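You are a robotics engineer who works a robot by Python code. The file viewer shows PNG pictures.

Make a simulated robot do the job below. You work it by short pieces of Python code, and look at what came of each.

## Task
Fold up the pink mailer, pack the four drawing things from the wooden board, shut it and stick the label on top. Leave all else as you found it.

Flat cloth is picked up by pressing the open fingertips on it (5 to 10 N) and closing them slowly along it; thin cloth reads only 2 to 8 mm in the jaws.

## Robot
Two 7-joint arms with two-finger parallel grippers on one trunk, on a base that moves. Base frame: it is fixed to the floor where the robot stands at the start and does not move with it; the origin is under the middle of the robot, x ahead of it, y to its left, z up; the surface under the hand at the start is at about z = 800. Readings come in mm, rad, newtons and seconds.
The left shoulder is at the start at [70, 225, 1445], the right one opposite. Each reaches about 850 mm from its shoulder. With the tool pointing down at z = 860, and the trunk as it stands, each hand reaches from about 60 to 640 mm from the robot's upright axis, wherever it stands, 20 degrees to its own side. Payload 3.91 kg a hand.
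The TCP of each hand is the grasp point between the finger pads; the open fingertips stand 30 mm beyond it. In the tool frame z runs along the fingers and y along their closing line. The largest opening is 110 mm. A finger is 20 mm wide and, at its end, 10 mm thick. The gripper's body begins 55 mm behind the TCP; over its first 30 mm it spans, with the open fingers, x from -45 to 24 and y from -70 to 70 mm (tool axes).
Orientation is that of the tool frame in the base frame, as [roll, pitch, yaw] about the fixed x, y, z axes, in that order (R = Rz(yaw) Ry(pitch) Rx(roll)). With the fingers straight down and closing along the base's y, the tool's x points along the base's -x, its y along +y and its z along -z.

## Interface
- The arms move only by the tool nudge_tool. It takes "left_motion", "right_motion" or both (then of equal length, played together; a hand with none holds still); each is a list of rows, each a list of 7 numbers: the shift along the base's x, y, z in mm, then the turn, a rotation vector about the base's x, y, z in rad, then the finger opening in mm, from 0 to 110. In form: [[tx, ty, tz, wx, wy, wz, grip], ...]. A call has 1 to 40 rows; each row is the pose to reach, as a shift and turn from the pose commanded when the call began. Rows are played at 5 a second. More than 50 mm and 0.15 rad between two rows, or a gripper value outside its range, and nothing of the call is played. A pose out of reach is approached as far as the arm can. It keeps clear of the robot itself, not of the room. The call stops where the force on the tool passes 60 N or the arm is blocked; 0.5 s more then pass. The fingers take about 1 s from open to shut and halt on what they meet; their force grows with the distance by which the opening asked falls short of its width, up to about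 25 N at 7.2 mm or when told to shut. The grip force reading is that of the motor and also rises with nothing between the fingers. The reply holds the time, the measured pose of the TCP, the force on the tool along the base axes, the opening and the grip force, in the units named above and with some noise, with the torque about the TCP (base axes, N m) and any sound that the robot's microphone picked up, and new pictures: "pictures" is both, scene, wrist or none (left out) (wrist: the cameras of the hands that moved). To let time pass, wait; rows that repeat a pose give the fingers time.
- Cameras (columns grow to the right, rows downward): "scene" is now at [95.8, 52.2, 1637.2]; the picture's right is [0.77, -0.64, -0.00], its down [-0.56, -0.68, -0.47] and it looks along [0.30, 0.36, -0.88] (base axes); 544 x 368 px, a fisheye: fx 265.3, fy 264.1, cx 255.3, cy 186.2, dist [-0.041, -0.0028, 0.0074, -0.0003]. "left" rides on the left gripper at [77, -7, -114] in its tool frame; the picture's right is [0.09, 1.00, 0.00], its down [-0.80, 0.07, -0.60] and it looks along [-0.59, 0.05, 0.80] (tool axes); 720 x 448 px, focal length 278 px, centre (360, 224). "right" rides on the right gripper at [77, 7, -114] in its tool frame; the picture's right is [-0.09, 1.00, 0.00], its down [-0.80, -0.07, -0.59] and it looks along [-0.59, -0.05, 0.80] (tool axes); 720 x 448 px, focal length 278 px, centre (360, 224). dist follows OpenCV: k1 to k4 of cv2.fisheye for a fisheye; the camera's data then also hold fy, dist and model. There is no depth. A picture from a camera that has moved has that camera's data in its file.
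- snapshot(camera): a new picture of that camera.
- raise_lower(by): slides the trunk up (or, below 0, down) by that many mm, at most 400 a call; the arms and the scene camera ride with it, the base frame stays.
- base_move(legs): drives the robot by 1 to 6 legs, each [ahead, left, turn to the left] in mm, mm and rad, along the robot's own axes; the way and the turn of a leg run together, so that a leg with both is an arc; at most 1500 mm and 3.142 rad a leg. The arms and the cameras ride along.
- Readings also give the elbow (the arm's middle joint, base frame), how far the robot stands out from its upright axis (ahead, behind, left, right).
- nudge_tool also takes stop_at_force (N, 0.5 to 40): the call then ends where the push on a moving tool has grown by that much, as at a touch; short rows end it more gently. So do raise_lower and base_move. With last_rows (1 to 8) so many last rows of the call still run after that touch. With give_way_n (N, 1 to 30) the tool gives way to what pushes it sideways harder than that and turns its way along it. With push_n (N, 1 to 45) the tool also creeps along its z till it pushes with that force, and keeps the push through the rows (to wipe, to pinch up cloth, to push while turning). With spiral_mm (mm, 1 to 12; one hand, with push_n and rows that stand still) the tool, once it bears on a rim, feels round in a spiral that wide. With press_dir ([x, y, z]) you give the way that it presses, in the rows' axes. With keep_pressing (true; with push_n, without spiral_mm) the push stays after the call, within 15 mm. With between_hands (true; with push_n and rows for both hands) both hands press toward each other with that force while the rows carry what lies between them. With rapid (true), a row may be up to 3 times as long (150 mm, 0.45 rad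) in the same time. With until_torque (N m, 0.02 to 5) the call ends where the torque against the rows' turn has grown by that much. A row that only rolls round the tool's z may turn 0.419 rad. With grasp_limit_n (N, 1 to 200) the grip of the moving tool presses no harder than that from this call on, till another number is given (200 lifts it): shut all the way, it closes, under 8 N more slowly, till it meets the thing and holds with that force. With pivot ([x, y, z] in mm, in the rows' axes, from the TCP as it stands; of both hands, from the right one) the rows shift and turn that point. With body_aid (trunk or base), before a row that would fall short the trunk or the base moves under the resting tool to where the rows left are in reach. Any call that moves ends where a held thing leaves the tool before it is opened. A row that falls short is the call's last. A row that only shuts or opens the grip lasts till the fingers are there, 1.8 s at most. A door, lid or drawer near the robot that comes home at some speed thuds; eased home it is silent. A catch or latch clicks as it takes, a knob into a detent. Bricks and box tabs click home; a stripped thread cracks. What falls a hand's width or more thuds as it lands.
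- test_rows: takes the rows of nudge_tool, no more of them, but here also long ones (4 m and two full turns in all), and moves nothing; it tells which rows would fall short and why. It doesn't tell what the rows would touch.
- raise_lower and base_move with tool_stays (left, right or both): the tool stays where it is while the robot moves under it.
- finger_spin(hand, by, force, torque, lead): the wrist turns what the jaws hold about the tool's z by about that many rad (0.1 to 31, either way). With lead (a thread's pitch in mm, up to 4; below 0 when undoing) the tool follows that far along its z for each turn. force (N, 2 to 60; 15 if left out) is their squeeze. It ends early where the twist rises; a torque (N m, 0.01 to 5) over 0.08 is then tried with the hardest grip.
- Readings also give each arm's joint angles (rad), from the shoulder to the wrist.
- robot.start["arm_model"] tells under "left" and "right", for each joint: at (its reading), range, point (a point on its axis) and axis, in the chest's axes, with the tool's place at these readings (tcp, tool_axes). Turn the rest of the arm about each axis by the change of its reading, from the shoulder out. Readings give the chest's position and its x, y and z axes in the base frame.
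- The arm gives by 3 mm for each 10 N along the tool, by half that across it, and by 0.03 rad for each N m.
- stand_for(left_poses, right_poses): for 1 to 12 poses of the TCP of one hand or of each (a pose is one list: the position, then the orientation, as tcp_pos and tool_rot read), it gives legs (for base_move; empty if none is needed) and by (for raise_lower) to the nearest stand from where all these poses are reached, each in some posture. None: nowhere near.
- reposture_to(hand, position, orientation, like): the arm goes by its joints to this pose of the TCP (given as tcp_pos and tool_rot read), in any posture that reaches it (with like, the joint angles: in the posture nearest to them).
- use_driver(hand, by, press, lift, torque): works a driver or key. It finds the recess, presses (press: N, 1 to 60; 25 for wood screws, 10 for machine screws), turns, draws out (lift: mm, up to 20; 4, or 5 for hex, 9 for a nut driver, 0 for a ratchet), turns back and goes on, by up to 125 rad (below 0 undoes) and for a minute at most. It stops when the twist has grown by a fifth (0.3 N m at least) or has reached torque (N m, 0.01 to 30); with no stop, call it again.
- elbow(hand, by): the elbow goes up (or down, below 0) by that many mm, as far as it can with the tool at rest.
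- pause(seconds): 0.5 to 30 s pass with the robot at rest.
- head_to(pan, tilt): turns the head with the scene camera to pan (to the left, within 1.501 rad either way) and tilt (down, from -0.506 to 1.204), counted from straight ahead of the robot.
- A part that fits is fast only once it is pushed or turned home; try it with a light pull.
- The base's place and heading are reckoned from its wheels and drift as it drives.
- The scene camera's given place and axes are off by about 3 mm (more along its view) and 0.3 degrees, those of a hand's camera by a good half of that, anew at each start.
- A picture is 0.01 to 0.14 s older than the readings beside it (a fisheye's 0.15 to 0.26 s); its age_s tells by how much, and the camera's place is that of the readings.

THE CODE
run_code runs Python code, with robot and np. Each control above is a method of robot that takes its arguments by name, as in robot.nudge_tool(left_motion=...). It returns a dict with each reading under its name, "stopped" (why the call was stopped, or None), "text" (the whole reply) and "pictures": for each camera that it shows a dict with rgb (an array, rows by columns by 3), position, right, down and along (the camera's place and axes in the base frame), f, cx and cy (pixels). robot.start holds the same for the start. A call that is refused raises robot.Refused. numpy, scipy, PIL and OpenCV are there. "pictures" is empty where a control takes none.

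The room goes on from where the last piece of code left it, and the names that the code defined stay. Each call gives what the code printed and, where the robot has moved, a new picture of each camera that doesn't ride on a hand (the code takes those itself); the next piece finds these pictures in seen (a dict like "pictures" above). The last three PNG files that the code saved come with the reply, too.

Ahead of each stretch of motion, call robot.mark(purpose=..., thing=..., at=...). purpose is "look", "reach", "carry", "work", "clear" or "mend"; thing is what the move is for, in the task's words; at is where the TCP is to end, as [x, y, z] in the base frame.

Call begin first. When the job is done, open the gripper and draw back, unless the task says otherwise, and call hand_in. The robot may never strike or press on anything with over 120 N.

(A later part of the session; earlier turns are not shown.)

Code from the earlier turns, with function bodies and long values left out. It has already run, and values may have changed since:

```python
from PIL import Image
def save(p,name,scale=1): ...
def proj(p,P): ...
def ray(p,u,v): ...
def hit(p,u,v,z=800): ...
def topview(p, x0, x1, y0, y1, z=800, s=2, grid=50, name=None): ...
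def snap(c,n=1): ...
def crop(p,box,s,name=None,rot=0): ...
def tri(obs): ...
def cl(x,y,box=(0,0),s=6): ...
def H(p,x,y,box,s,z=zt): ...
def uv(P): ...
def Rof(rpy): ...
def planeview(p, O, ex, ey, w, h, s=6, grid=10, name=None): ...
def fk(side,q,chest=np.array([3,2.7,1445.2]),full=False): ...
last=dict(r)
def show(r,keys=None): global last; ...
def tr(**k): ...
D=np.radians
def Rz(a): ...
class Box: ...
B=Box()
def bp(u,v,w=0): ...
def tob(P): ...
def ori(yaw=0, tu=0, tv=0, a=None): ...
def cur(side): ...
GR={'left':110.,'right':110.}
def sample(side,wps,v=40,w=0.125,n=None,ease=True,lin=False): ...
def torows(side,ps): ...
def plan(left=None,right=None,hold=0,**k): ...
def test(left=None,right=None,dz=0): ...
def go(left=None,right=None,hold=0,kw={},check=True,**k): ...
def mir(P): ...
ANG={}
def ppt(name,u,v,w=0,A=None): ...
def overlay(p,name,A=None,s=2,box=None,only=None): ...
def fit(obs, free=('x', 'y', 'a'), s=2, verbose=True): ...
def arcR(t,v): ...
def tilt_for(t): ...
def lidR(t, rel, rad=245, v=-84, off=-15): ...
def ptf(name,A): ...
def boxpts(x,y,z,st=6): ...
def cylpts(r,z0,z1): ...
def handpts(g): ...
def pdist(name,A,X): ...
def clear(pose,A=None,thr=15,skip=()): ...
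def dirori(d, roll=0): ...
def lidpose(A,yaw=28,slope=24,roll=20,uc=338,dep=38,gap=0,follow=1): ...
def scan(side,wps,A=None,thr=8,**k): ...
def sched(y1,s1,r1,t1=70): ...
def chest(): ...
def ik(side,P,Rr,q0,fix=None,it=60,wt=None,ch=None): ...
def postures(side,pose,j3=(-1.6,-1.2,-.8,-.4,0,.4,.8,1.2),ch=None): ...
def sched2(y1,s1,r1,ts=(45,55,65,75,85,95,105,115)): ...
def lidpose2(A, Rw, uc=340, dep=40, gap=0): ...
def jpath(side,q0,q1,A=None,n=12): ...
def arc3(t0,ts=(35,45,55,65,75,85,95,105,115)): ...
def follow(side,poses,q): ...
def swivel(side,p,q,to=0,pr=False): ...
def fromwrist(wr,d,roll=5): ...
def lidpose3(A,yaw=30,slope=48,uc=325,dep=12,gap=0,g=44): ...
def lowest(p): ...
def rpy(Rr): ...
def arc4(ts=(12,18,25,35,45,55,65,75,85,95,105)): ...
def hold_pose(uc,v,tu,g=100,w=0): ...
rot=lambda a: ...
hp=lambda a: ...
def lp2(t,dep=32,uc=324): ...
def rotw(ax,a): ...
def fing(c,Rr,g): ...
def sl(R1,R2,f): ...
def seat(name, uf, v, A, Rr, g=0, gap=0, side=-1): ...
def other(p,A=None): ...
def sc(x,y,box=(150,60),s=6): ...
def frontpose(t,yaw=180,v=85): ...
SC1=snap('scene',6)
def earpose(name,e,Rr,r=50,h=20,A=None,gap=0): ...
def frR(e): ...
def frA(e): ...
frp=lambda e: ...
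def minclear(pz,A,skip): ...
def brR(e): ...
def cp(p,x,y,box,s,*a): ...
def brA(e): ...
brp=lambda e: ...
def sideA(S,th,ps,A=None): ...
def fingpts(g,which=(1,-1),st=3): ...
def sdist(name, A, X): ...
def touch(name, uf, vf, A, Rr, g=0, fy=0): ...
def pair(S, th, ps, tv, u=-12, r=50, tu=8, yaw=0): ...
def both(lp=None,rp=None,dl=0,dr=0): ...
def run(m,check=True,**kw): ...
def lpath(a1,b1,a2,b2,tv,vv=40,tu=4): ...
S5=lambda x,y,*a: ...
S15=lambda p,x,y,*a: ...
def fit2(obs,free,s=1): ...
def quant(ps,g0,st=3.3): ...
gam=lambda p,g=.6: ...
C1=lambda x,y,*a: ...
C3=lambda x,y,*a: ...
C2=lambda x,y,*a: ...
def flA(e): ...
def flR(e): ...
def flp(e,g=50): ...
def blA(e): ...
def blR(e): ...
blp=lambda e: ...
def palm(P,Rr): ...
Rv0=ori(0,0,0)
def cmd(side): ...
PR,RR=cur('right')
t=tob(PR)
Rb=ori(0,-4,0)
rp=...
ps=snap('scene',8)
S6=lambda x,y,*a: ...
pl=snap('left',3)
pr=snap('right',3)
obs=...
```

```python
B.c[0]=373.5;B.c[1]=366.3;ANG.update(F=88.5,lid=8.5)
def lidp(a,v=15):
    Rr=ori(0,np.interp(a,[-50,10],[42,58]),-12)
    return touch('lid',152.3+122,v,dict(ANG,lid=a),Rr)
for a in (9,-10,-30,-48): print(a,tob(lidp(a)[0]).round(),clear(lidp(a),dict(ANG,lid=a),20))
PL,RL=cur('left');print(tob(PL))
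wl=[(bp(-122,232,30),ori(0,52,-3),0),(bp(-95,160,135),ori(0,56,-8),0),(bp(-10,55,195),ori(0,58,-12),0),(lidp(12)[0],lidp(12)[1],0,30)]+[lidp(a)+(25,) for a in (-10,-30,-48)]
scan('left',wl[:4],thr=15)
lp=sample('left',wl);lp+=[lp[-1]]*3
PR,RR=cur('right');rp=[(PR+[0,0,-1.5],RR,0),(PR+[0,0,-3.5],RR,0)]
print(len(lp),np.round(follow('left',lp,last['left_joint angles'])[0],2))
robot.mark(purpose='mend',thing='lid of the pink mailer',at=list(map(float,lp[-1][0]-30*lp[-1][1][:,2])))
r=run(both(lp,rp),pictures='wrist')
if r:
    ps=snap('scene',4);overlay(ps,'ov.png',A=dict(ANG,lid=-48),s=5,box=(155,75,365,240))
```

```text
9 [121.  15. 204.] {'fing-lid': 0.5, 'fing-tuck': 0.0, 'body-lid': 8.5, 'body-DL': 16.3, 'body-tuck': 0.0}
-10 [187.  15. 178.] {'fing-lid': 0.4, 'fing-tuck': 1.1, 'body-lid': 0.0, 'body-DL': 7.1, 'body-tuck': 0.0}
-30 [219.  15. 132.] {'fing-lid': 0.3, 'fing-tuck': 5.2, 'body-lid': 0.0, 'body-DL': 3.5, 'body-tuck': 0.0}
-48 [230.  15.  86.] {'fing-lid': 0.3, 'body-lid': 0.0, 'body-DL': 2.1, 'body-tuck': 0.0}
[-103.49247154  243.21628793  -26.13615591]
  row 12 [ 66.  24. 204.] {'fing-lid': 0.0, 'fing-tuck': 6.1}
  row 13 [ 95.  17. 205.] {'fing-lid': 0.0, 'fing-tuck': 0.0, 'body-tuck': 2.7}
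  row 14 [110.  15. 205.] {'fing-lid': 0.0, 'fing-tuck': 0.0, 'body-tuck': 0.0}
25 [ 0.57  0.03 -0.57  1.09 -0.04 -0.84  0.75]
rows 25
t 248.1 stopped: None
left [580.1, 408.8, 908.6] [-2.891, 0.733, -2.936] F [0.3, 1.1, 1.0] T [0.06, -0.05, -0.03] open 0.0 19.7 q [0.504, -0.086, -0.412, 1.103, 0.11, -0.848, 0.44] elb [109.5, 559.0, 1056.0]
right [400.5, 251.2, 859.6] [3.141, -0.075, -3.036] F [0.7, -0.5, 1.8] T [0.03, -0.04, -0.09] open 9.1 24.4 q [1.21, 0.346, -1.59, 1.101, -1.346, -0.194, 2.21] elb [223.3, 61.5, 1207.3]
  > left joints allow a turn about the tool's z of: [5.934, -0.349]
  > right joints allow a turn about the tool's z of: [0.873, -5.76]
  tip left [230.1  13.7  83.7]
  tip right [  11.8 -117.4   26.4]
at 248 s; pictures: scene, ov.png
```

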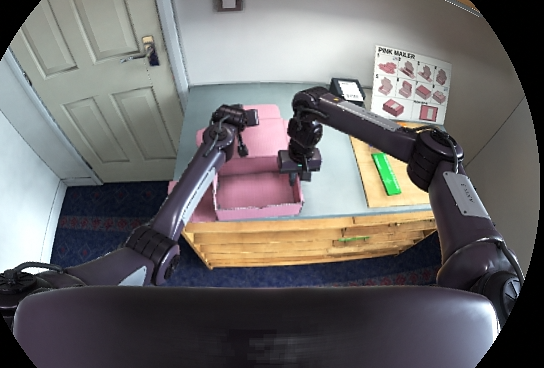

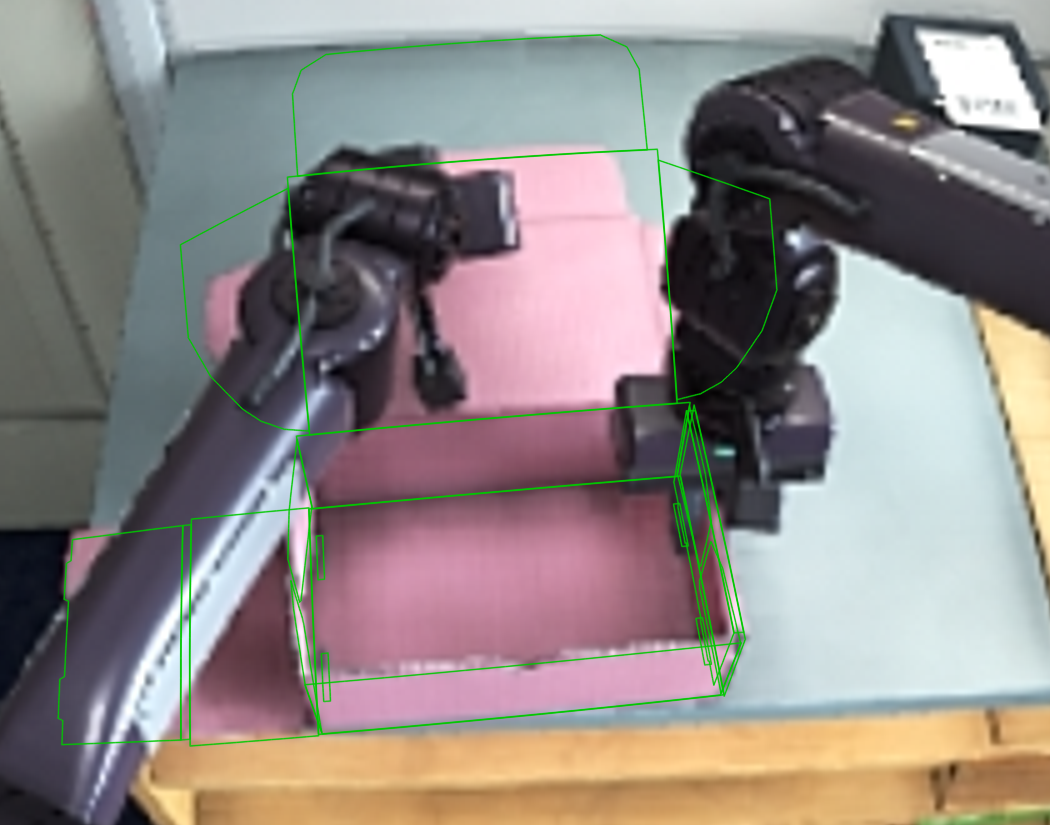

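```python
ANG['lid']=-30
SH=Rz(B.a)@[-14,0,0]
Bc0=B.c.copy();B.c=B.c+SH
liftL=[(0,0,ori(0,50,0),-62),(9,2,ori(0,52,-6),-58),(20,5,ori(0,50,-16),-50),(36,8,ori(0,42,-32),-42),(54,10,ori(0,30,-50),-32),(71,11,ori(0,20,-60),-18)]
def leftposes():
    LPL=[touch('IL',u,242,sideA('L',th,ps_),Rr) for th,ps_,Rr,u in liftL]
    RL_=[touch('IL',-6,198.5+44,sideA('L',82,17),ori(0,18,-60),28,-1)]
    for th,ps_,tv,rr,u,tu in [(89,34,56,47,6,18),(90,56,46,50,16,20),(90,80,33,50,24,22),(90,102,22,50,30,24),(90,125,11,51,34,25),(90,140,5,51,36,25),(90,153,2,52,37,25),(90,166,0,54,37,25)]:
        RL_.append(pair('L',th,ps_,tv,u=u,r=rr,tu=tu))
    return LPL,RL_
LPL,RL_=leftposes();l0=(LPL[0][0]+Rz(B.a)@[-22,0,-4],LPL[0][1],0)
B.c=Bc0
wl=[(bp(200,16,125),ori(0,44,-14),0,25),(bp(135,25,172),ori(0,48,-18),0),(bp(20,90,175),ori(0,50,-20),0),(bp(-100,200,105),ori(0,50,-12),0),(bp(-124,240,10),ori(0,50,-2),0),l0+(20,)]
scan('left',wl,thr=15)
lp=sample('left',wl);print(len(lp),tr(**both(lp)));print(np.round(follow('left',lp,last['left_joint angles'])[0],2))
print(test(left=[w[:3] for w in wl+LPL+RL_]))
```

```text
row 1 [226.  14.  93.] {'body-lid': 0.0, 'body-DL': 4.7, 'body-tuck': 0.0}
  row 2 [211.  15. 113.] {'fing-lid': 3.9, 'body-lid': 0.0, 'body-DL': 0.0, 'body-tuck': 0.0}
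  row 3 [190.  17. 136.] {'fing-lid': 0.0, 'body-lid': 0.0, 'body-DL': 0.5, 'body-tuck': 0.0}
  row 4 [157.  22. 164.] {'fing-lid': 0.0}
  row 5 [122.  28. 173.] {'fing-lid': 10.0}
18 every row is in reach
[-0.7   0.3  -0.29  1.91  0.39 -0.34  0.24]
every row is in reach
at 248 s; pictures: scene
```

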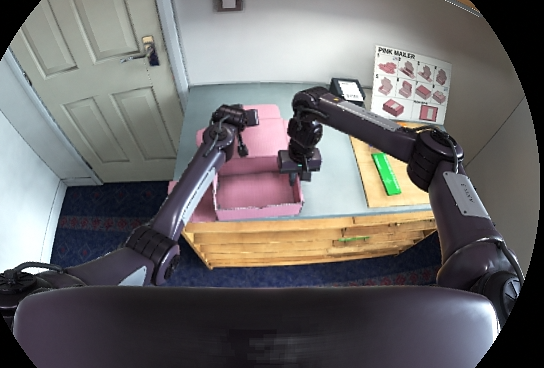

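```python
PR,RR=cur('right')
rp=[(PR+SH*f,RR,0) for f in (.15,.4,.7,.92,1)]+[(PR+SH+[0,0,-2],RR,0),(PR+SH+[0,0,-4],RR,0)]
robot.mark(purpose='reach',thing='left side wall of the pink mailer',at=list(map(float,l0[0]-30*l0[1][:,2])))
r=run(both(lp,rp,dr=6),pictures='wrist')
B.c=B.c+SH
ps=snap('scene',6);pl=r['pictures']['left'];pr=r['pictures']['right']
overlay(ps,'ov.png',s=5,box=(155,75,365,240));overlay(pl,'l.png',s=1.5);overlay(pr,'r.png',s=1.5)
q=last['left_joint angles']
for k in range(1,len(LPL+RL_)+1,2): print(k,np.round(follow('left',[w[:3] for w in (LPL+RL_)[:k]],q)[0],2))
```

```text
rows 18
t 252.1 stopped: None
left [228.9, 592.1, 795.6] [-3.135, 0.877, -3.024] F [0.2, -0.9, 0.0] T [0.01, 0.0, -0.01] open 0.0 19.2 q [-0.7, 0.307, -0.304, 1.918, 0.405, -0.342, 0.243] elb [-225.7, 675.1, 1077.1]
right [388.2, 253.7, 858.5] [3.139, -0.066, -3.033] F [-3.7, -0.7, 6.5] T [0.01, -0.35, -0.03] open 9.1 24.0 q [1.236, 0.379, -1.658, 1.19, -1.306, -0.166, 2.269] elb [221.7, 53.2, 1213.0]
  > left joints allow a turn about the tool's z of: [3.84, -1.745]
  > right joints allow a turn about the tool's z of: [0.873, -5.76]
  tip left [-95.6 240.4 -26.9]
  tip right [ 1.000e-01 -1.135e+02  2.530e+01]
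1 [-0.63  0.3  -0.29  1.89  0.38 -0.39  0.25]
3 [-0.69  0.48 -0.1   1.99 -0.04 -0.32  0.67]
5 [-0.42  0.73  0.07  1.94 -0.83  0.    1.48]
7 [-0.04  0.69 -0.15  1.72 -1.03  0.1   1.63]
9 [ 0.09  0.62 -0.3   1.76 -0.98 -0.26  1.68]
11 [ 0.23  0.55 -0.52  1.8  -0.91 -0.82  1.72]
13 [ 0.33  0.46 -0.69  1.71 -0.86 -1.16  1.7 ]
15 [ 0.37  0.46 -0.77  1.67 -0.8  -1.22  1.69]
at 252 s; pictures: scene, ov.png, l.png, r.png
```

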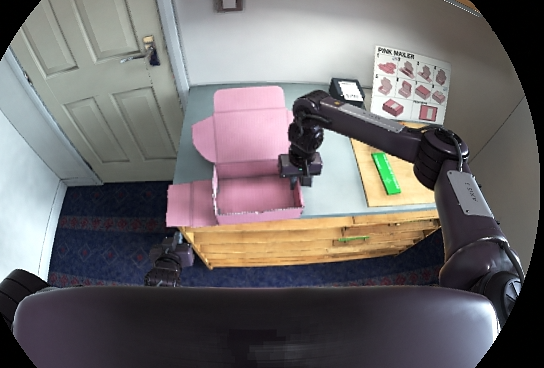

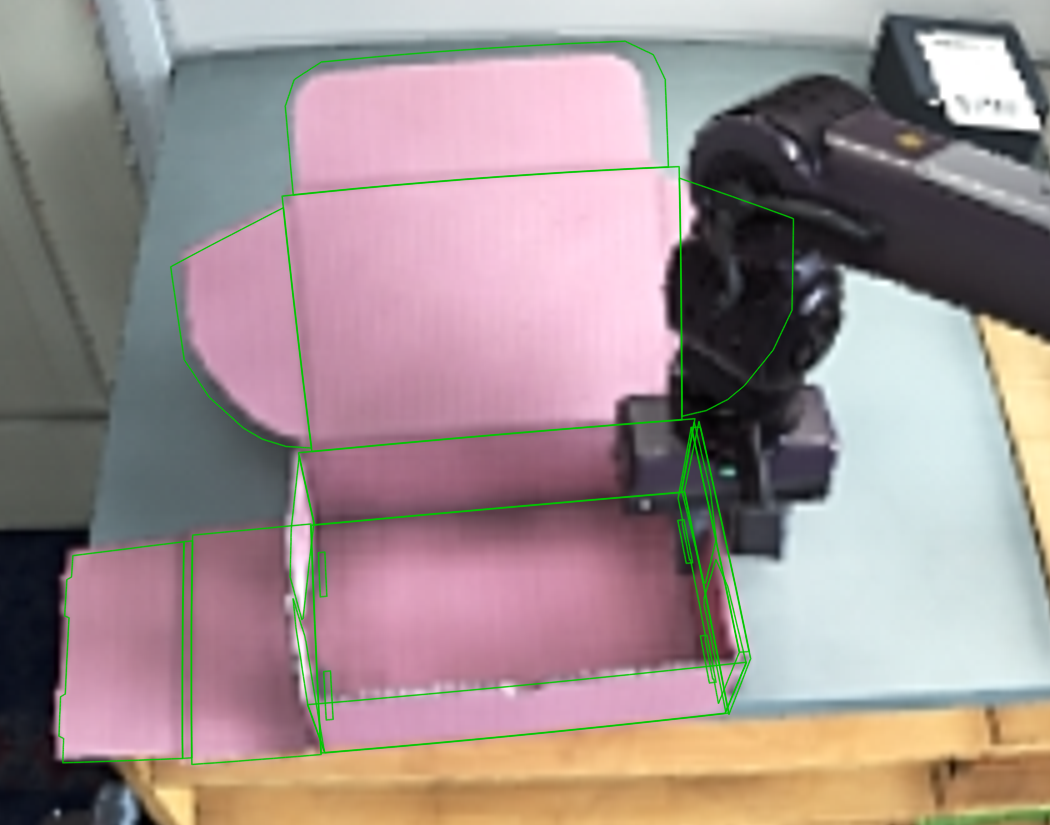

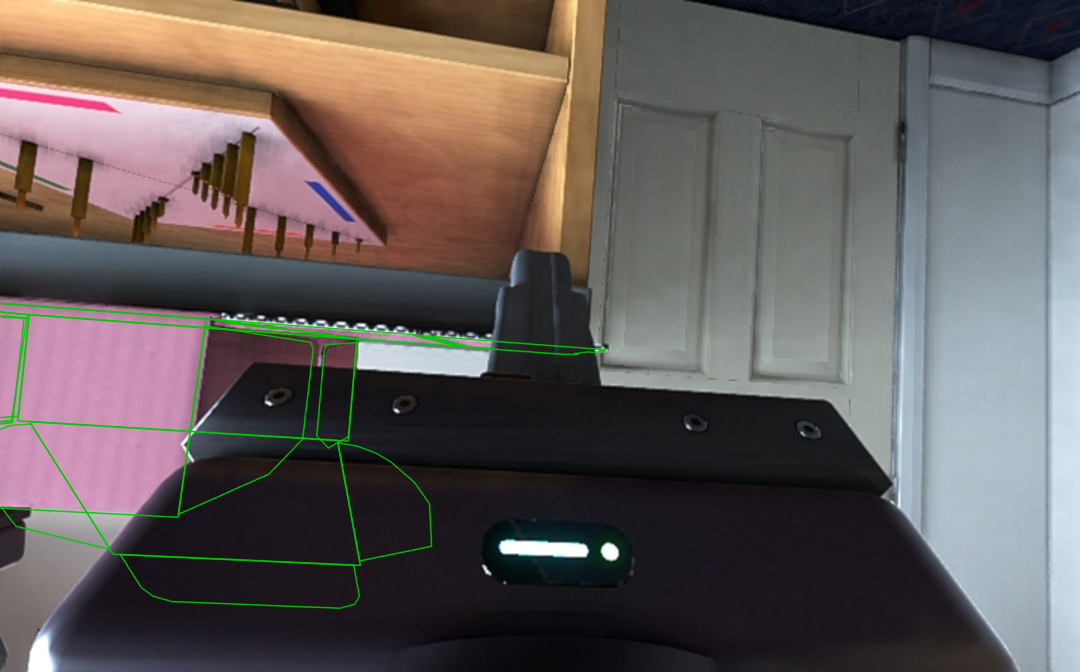

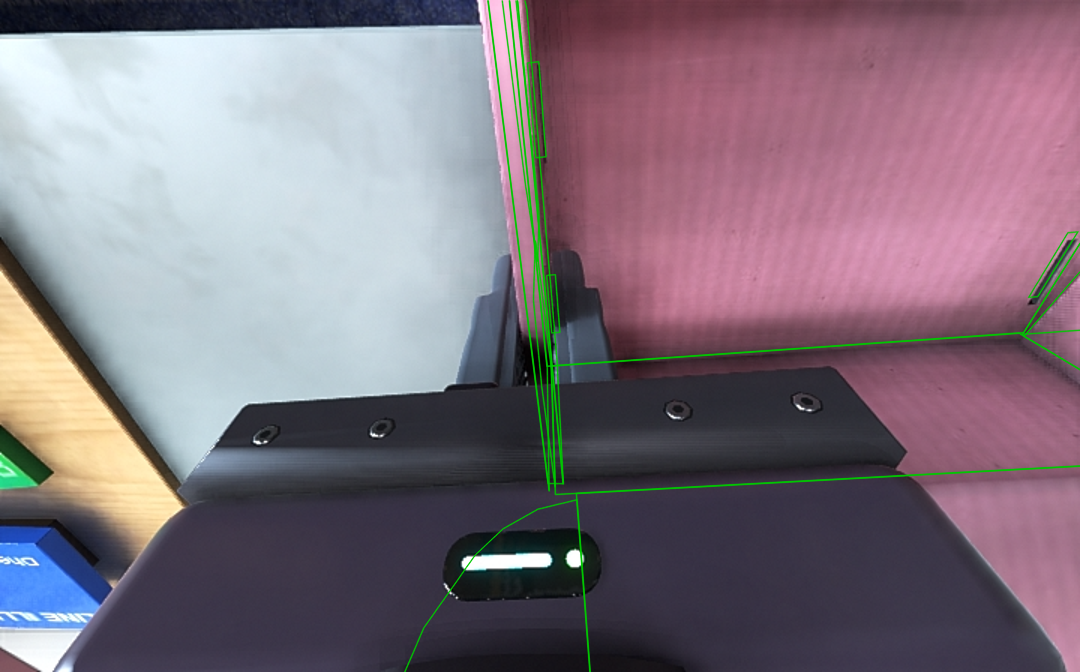

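```python
B.c[:2]+=[1.5,1.0];ANG.update(lid=-38,Bk=87)
LPL,RL_=leftposes()
w=[(LPL[0][0]+[0,0,-2],LPL[0][1],0,14)]+LPL[1:]+RL_[:2]
lp=sample('left',w,v=22,w=.11)
robot.mark(purpose='work',thing='left side wall of the pink mailer',at=list(map(float,RL_[-1][0]-30*RL_[-1][1][:,2])))
r=run(both(lp),pictures='wrist')
A=sideA('L',89,34);ps=snap('scene',4);pl=r['pictures']['left']
overlay(ps,'ov.png',A=A,s=5,box=(135,75,365,240));overlay(pl,'l.png',A=A,s=1.5)
```

```text
rows 17
t 256.0 stopped: None
left [344.1, 499.2, 926.9] [-2.141, 0.267, -2.893] F [-2.7, 1.7, -0.4] T [0.03, -0.01, -0.1] open 29.4 0.0 q [0.024, 0.67, -0.229, 1.758, -1.004, -0.026, 1.681] elb [-25.4, 774.6, 1072.1]
right [389.0, 253.0, 857.2] [3.141, -0.068, -3.037] F [1.7, -1.1, 4.5] T [0.16, -0.15, -0.27] open 9.1 24.0 q [1.234, 0.377, -1.658, 1.189, -1.306, -0.169, 2.274] elb [225.4, 52.3, 1211.3]
  > left joints allow a turn about the tool's z of: [5.061, -1.571]
  tip left [  5.6 110.1 108. ]
at 256 s; pictures: scene, ov.png, l.png
```

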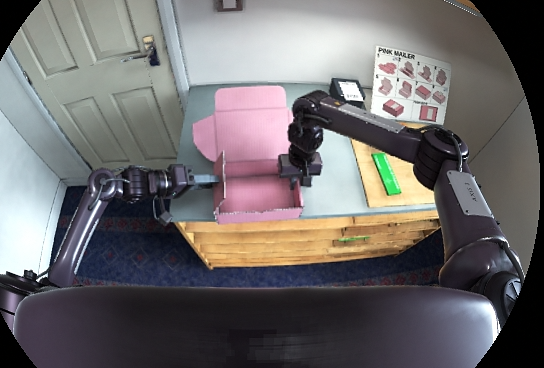

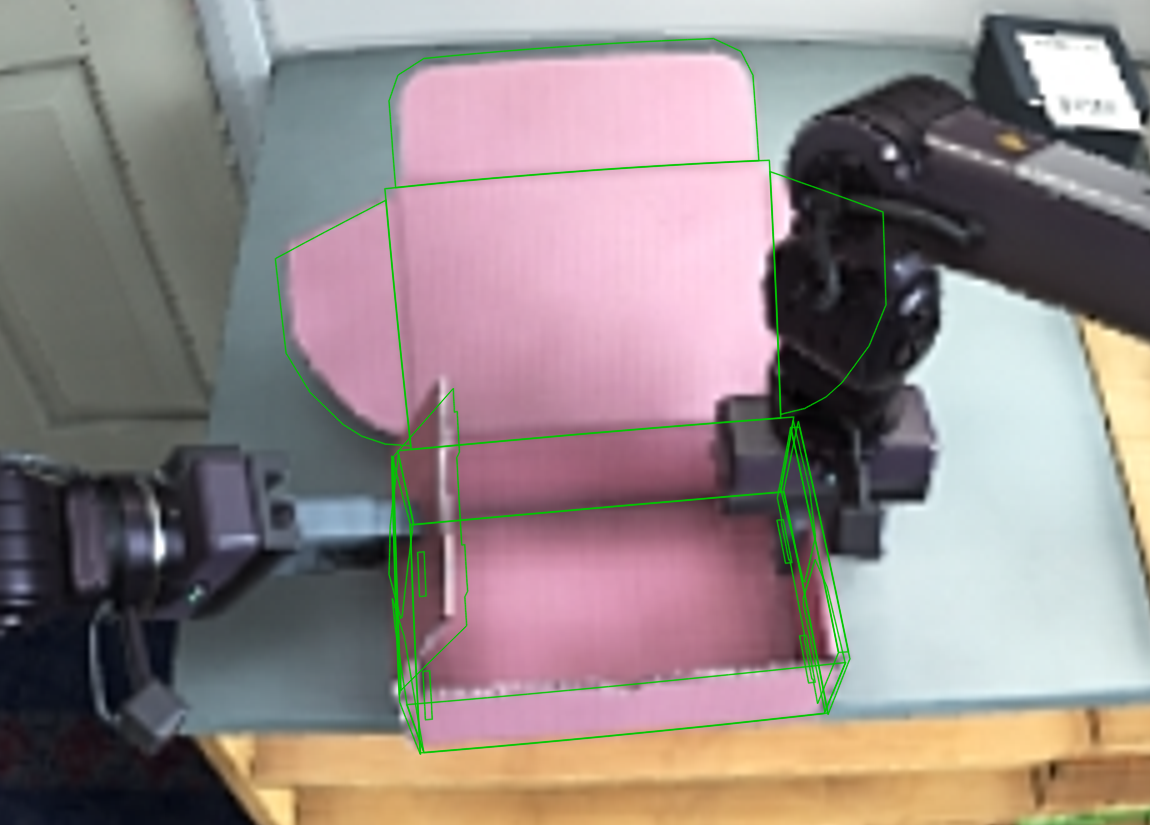

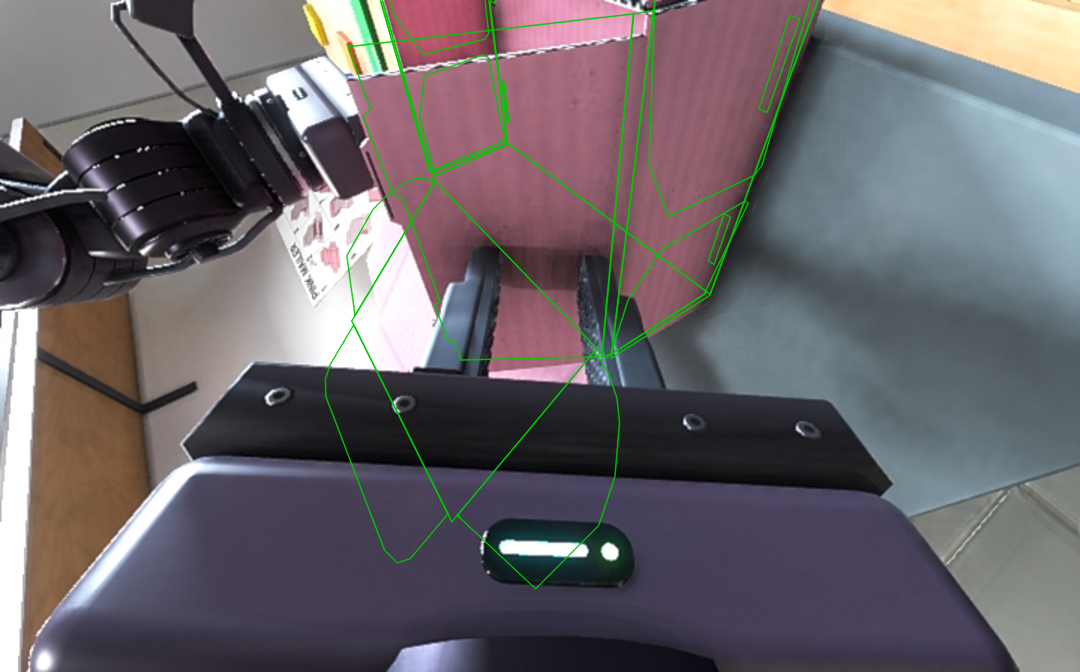

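```python
S5b=lambda x,y,*a:(ps,135+x/5,75+y/5,*a)
ANG.update(OL=88,SL=14,IL=14,FL=90,BL=90)
obs=[S15(pl,350,78,'IL',-70.6,272,-1.5),S15(pl,630,37,'IL',-73,198.5,-1.5),S15(pl,709,299,'base',77.2,118,-3),S5b(443,378,'IL',70.6,272),S5b(449,613,'IL',-70.6,272),S5b(418,745,'base',-77,117.5),S5b(826,712,'base',-77,-117.5),S5b(783,494,'base',76.3,-111)]
fit2(obs,('x','y','a','OL','psL'))
print(tob(cur('right')[0]))
LPL,RL_=leftposes()
steps=[(RL_[2:5],13),(RL_[5:6],5),(RL_[6:8],6)]
for w,n_ in steps:
    lp=quant(sample('left',w,n=n_,ease=False),GR['left'])
    r=run(both(lp),pictures='wrist')
    if r is None or np.linalg.norm(last['left_contact_force'])>9 or last['left_grasp_force']>12: break
A=sideA('L',90,153);ps=snap('scene',4);pl=snap('left',2)
overlay(ps,'ov.png',A=A,s=5,box=(135,75,365,240));overlay(pl,'l.png',A=A,s=1.5)
```

```text
{'x': 363.8, 'y': 365.4, 'a': 5.2, 'OL': 90.2, 'psL': 25.9} err mm [1.2 0.7 0.9 0.4 0.5 0.3 0.6 1.9]
[  12.94603708 -114.28010025   23.96933853]
rows 13
t 259.0 stopped: None
left [376.7, 470.6, 893.8] [-2.732, 0.409, -2.959] F [-0.6, 0.2, 2.8] T [-0.04, -0.02, -0.01] open 61.0 0.2 q [0.253, 0.56, -0.538, 1.791, -0.916, -0.796, 1.724] elb [28.0, 742.8, 1061.3]
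right [388.8, 251.8, 857.9] [-3.138, -0.07, -3.039] F [1.9, -0.6, 5.2] T [-0.02, 0.18, -0.34] open 9.1 24.4 q [1.234, 0.375, -1.66, 1.189, -1.309, -0.171, 2.278] elb [225.4, 52.3, 1211.3]
  > left joints allow a turn about the tool's z of: [5.76, -2.269]
  tip left [34.4 92.7 65.3]
rows 5
t 260.5 stopped: None
left [377.1, 466.6, 878.8] [-2.935, 0.437, -3.01] F [1.2, 0.0, 2.7] T [-0.13, -0.03, 0.02] open 53.6 0.7 q [0.309, 0.51, -0.649, 1.759, -0.871, -1.028, 1.703] elb [44.0, 727.2, 1058.5]
right [388.4, 252.1, 857.8] [-3.14, -0.072, -3.037] F [0.6, 0.7, 5.6] T [0.05, -0.33, -0.28] open 9.1 24.2 q [1.234, 0.375, -1.658, 1.187, -1.311, -0.168, 2.276] elb [223.8, 49.8, 1211.5]
  > left joints allow a turn about the tool's z of: [5.934, -2.967]
  tip left [35.1 93.9 48.9]
rows 6
t 262.3 stopped: None
left [378.4, 471.7, 864.0] [-3.106, 0.431, -3.039] F [-0.9, -1.4, 2.4] T [-0.09, -0.02, -0.02] open 36.1 0.1 q [0.356, 0.457, -0.719, 1.691, -0.859, -1.197, 1.703] elb [59.0, 712.8, 1055.3]
right [388.5, 251.8, 858.1] [-3.141, -0.072, -3.035] F [1.3, 0.0, 4.5] T [0.11, -0.36, -0.24] open 9.1 24.0 q [1.234, 0.374, -1.658, 1.185, -1.311, -0.168, 2.274] elb [223.8, 49.8, 1211.5]
  > left joints allow a turn about the tool's z of: [6.109, -3.316]
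  tip left [ 36.7 103.6  33.5]
at 262 s; pictures: scene, ov.png, l.png
```

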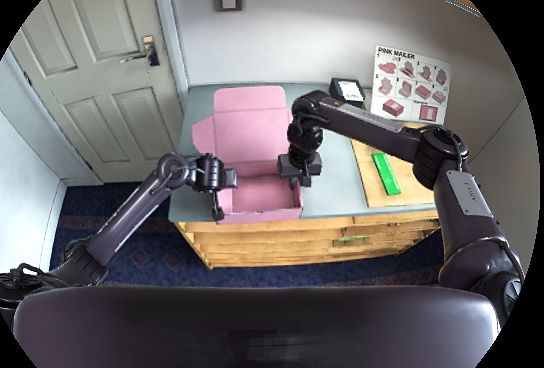

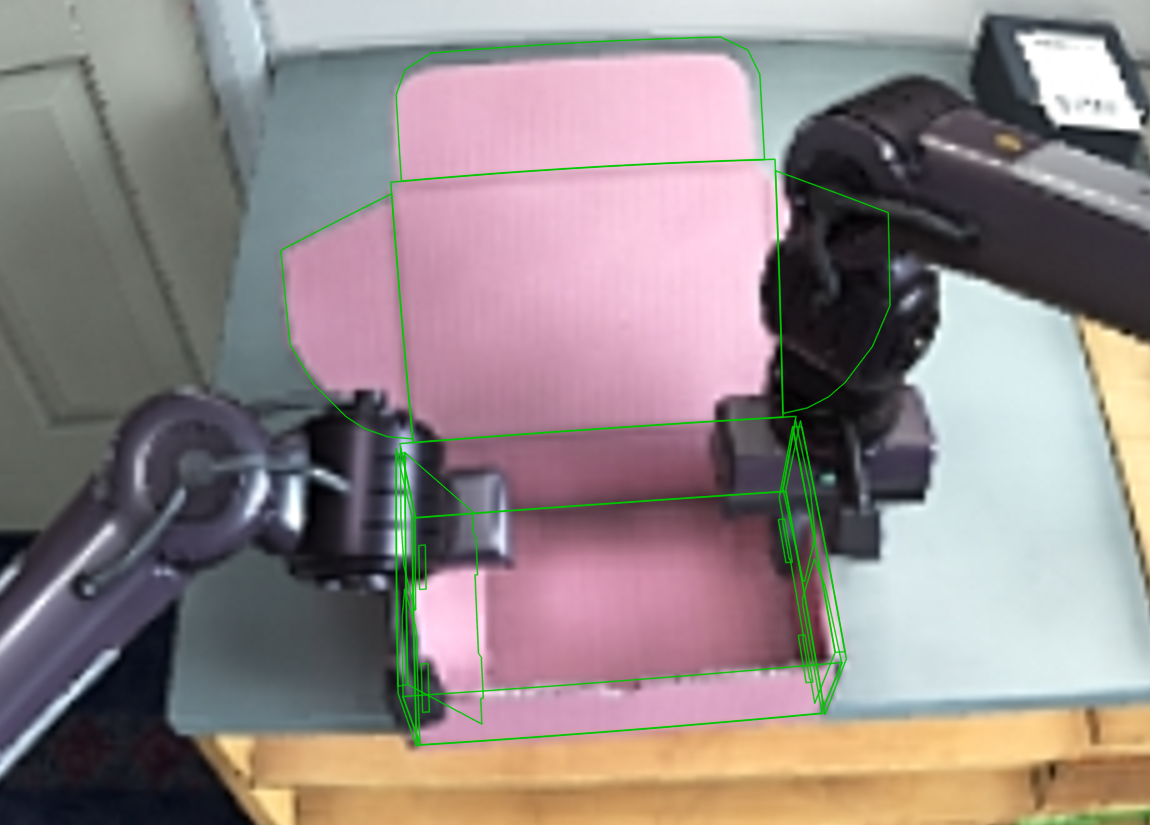

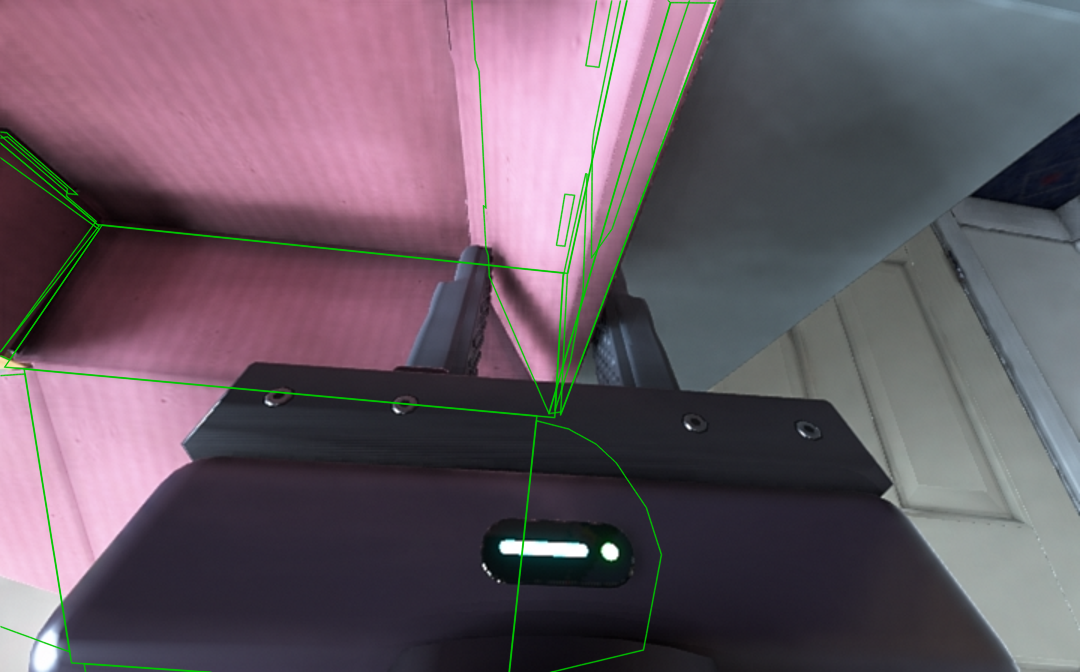

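```python
Rp=ori(0,25,0)
lp=[(bp(37,106,29),Rp,29),(bp(37,108.5,25),Rp,24),(bp(37,111,22),Rp,19),(bp(37,113,19),Rp,14),(bp(37,114.5,17),Rp,9.5),(bp(37,114.5,16),Rp,5.5),(bp(37,114.5,16),Rp,5.5),(bp(37,114.5,15),Rp,5.5)]
lp+=[(bp(37,114.5,15-2.3*k),Rp,5.5) for k in range(1,11)];lp+=[lp[-1]]*2
robot.mark(purpose='work',thing='left inner wall of the pink mailer',at=list(map(float,bp(37,114.5,6)-30*Rp[:,2])))
r=run(both(lp),pictures='wrist');print(palm(*cur('left')))
pl=snap('left',3);save(pl,'l.png',1.5);gam(pl,.7).crop((320,0,520,200)).resize((1000,1000),Image.BICUBIC).save('c3.png')
```

```text
rows 20
t 266.4 stopped: None
left [379.7, 478.6, 838.3] [-3.122, 0.449, -3.039] F [-3.1, 0.0, 35.8] T [-0.39, 0.86, 0.0] open 17.6 22.5 q [0.412, 0.517, -0.869, 1.628, -0.688, -1.119, 1.663] elb [65.4, 727.9, 1067.9]
right [387.5, 252.8, 857.2] [-3.141, -0.072, -3.036] F [1.7, 0.7, 2.8] T [0.08, -0.31, -0.27] open 9.1 24.6 q [1.232, 0.365, -1.662, 1.168, -1.307, -0.162, 2.265] elb [223.6, 59.0, 1213.5]
  > left joints allow a turn about the tool's z of: [5.934, -3.316]
  tip left [ 39.1 110.8   8. ]
[-19.40276083 111.77342076  74.12142226]
at 266 s; pictures: scene, l.png, c3.png
```

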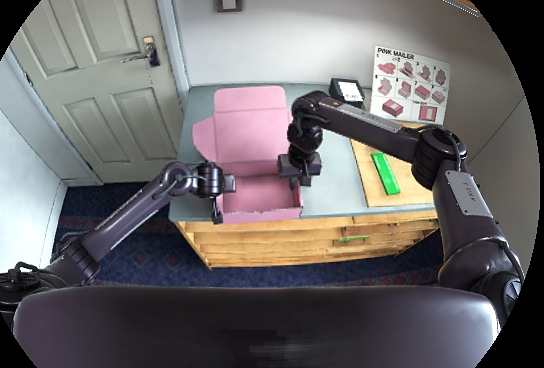

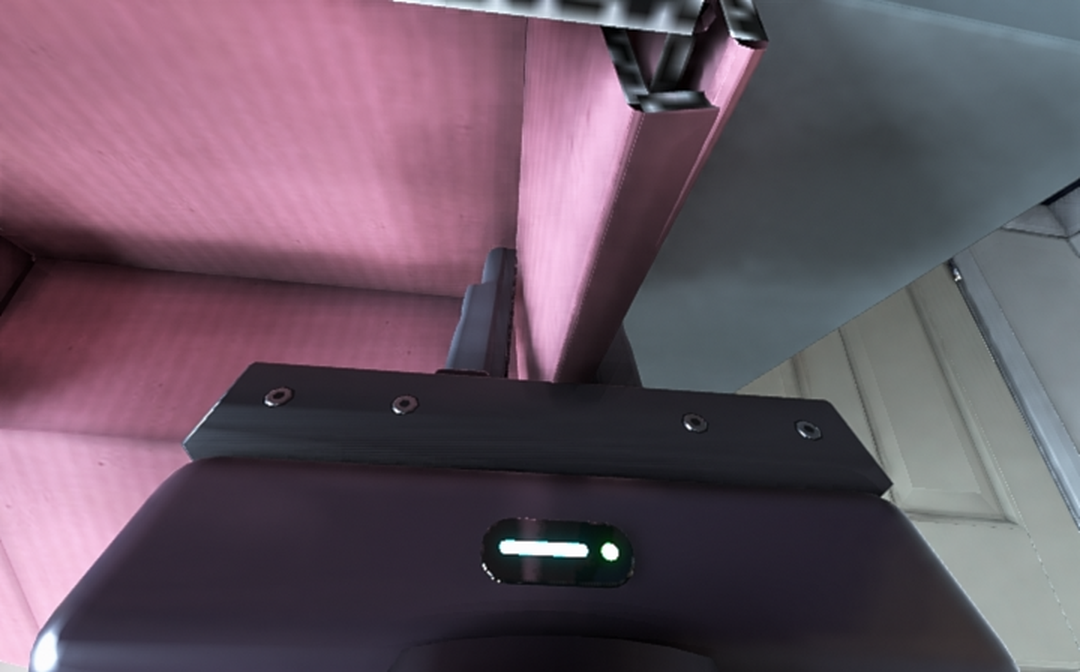

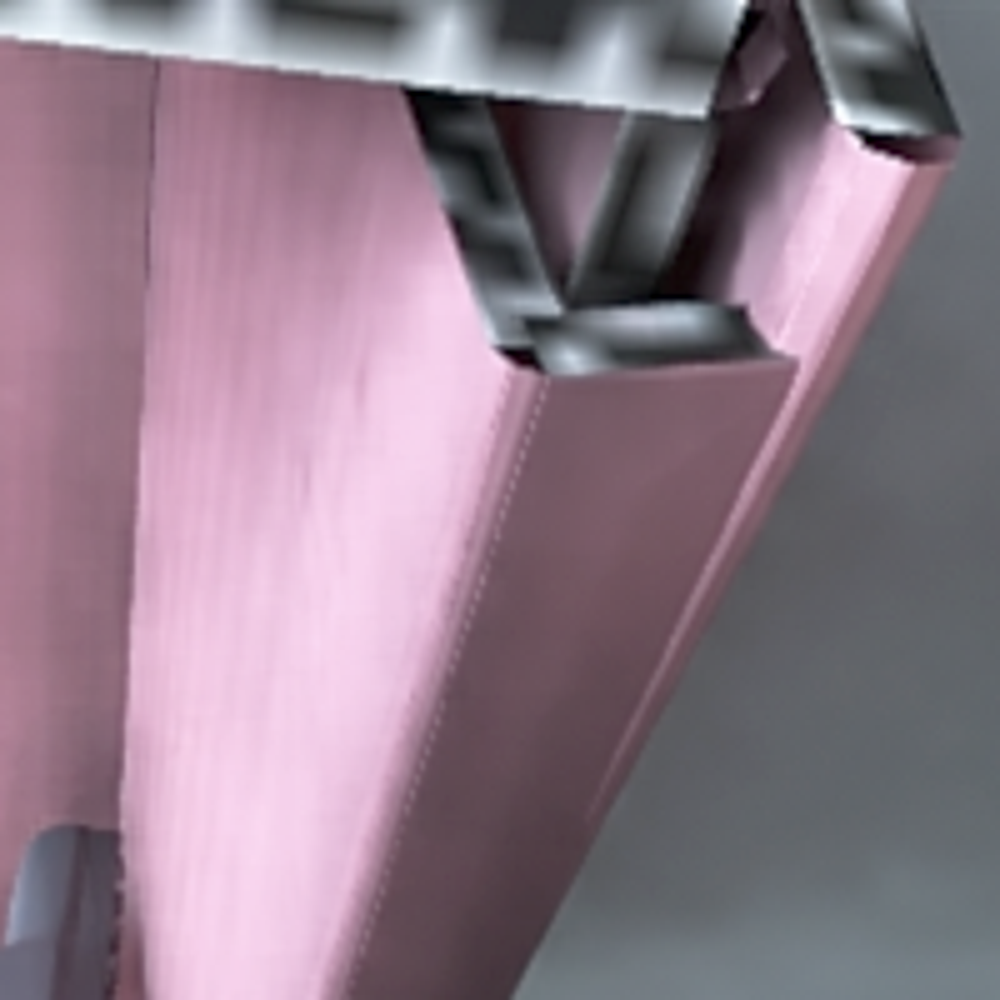

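```python
rows=[[0,0,k*3.6,0,0,0,0] for k in range(1,6)];rows+=[rows[-1]]*4
r=run({'left_motion':rows},pictures='wrist');print(palm(*cur('left')))
pl=snap('left',3);save(pl,'l.png',1.5);gam(pl,.7).crop((320,0,520,200)).resize((1000,1000),Image.BICUBIC).save('c3.png')
```

```text
rows 9
t 268.8 stopped: None
left [377.2, 484.5, 839.3] [3.136, 0.436, -3.049] F [1.2, 0.8, 0.0] T [-0.08, 0.9, 0.17] open 8.7 25.1 q [0.393, 0.51, -0.838, 1.644, -0.733, -1.157, 1.669] elb [63.8, 725.7, 1064.9]
right [386.9, 253.3, 857.2] [-3.14, -0.076, -3.031] F [-2.3, -0.2, 5.5] T [0.11, -0.5, -0.14] open 9.1 24.3 q [1.232, 0.374, -1.66, 1.185, -1.311, -0.166, 2.271] elb [221.8, 54.0, 1213.2]
  > left joints allow a turn about the tool's z of: [6.109, -3.316]
  tip left [ 36.8 117.5   8.8]
[-20.84087943 116.94603547  75.7182607 ]
at 269 s; pictures: scene, l.png, c3.png
```

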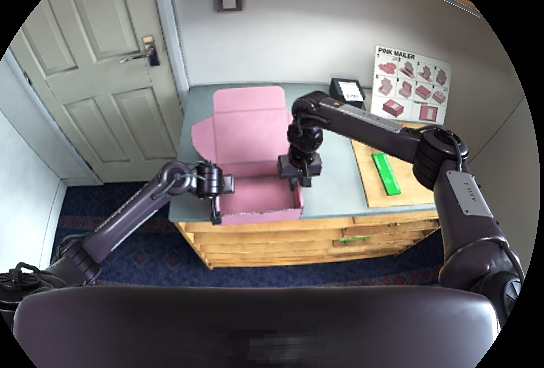

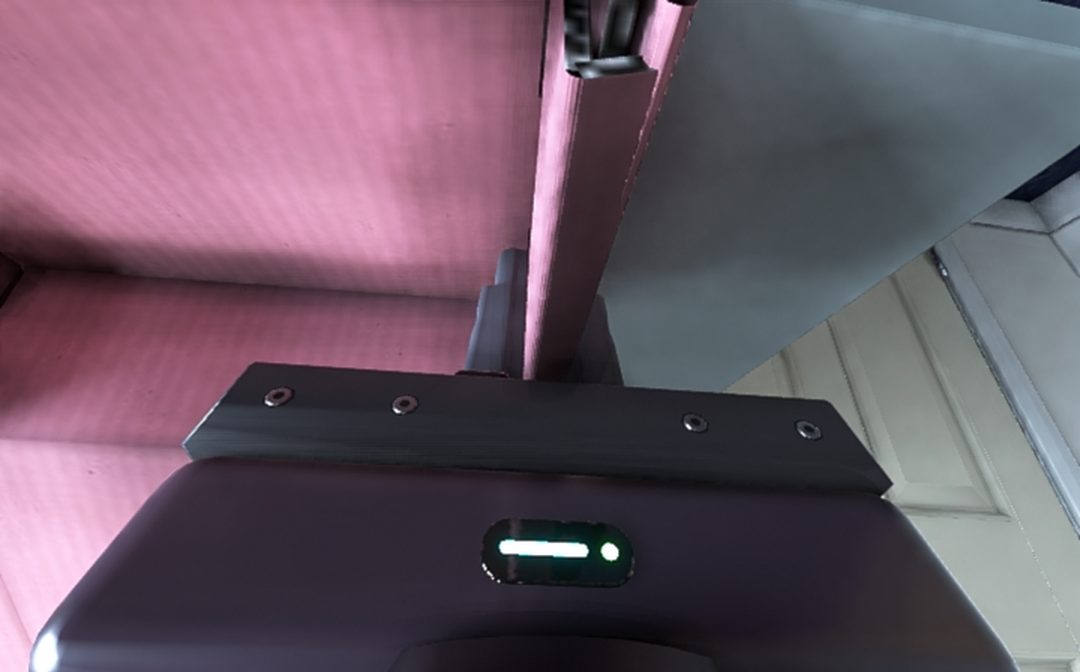

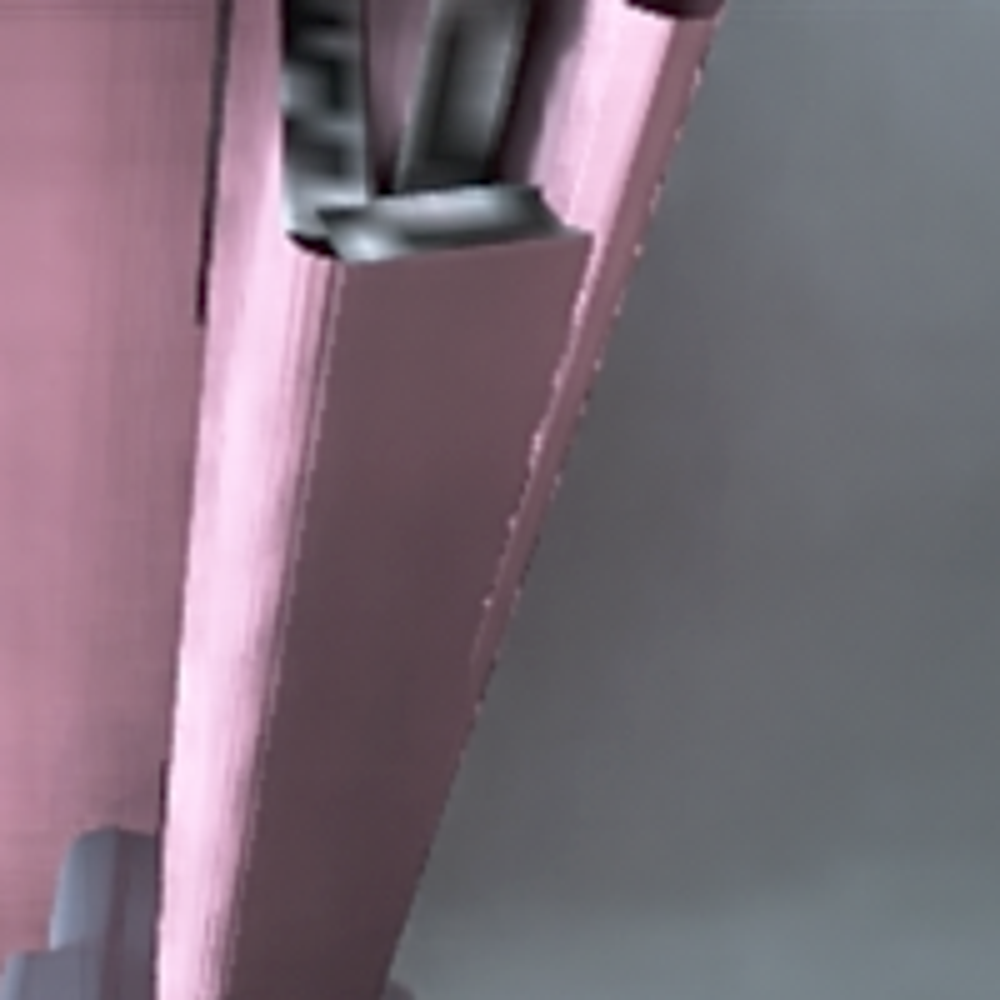

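```python
rows=[[0,0,-k*2.4,0,0,0,5] for k in range(1,8)];rows+=[rows[-1]]*2
r=run({'left_motion':rows},pictures='wrist');print(palm(*cur('left')))
pl=snap('left',3);gam(pl,.7).crop((320,0,520,200)).resize((1000,1000),Image.BICUBIC).save('c3.png')
```

```text
rows 9
t 270.6 stopped: None
left [378.0, 482.7, 836.1] [3.137, 0.438, -3.046] F [-8.7, 6.0, 29.1] T [0.19, 0.21, 0.11] open 9.3 15.8 q [0.401, 0.504, -0.852, 1.621, -0.707, -1.147, 1.655] elb [66.9, 724.6, 1065.0]
right [386.4, 253.0, 857.2] [-3.136, -0.078, -3.034] F [1.7, -0.9, 3.0] T [0.08, -0.21, -0.2] open 9.1 23.6 q [1.232, 0.363, -1.662, 1.162, -1.311, -0.159, 2.262] elb [223.8, 56.7, 1214.4]
  > left joints allow a turn about the tool's z of: [6.109, -3.316]
  > heard: click, click
  tip left [ 37.5 115.7   5.6]
[-20.28504365 115.00078854  72.42847131]
at 271 s; pictures: scene, c3.png
```

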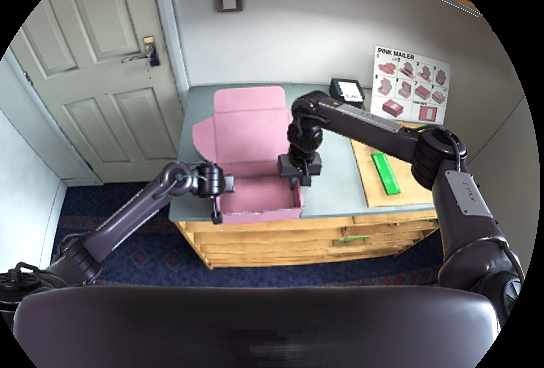

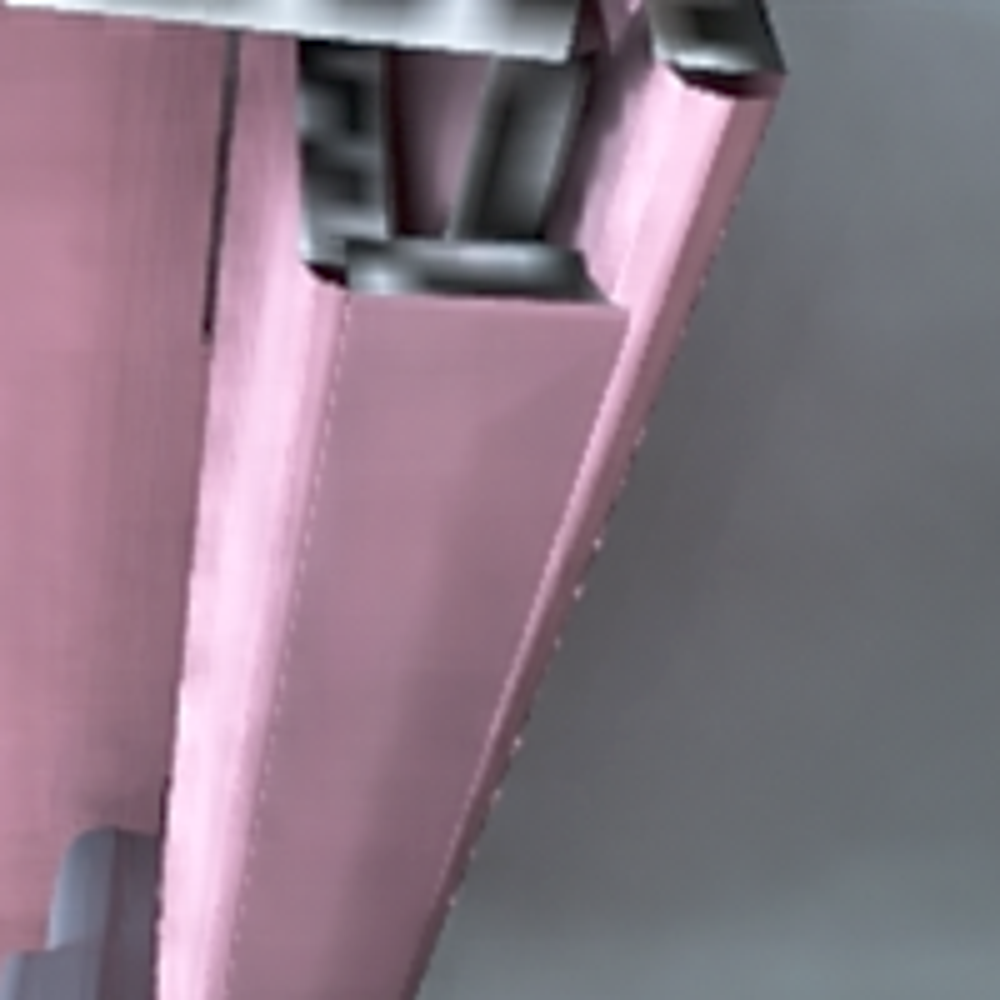

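```python
ANG.update(OL=90,SL=88,IL=92,SR=88,IR=92)
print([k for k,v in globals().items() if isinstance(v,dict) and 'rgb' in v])
pr=snap('right',6);ps=snap('scene',12)
save(pr,'r.png',1.5)
topview(SC1,300,900,-520,120,z=811,s=1.6,name='t.png');
crop(SC1,(320,60,490,215),7,'c.png')
print(SC1['position'],robot.start['pictures']['scene']['position'])
```

```text
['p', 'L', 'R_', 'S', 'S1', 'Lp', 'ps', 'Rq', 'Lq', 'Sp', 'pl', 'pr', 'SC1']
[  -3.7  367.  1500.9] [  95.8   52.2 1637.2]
at 271 s; pictures: r.png, t.png, c.png
```

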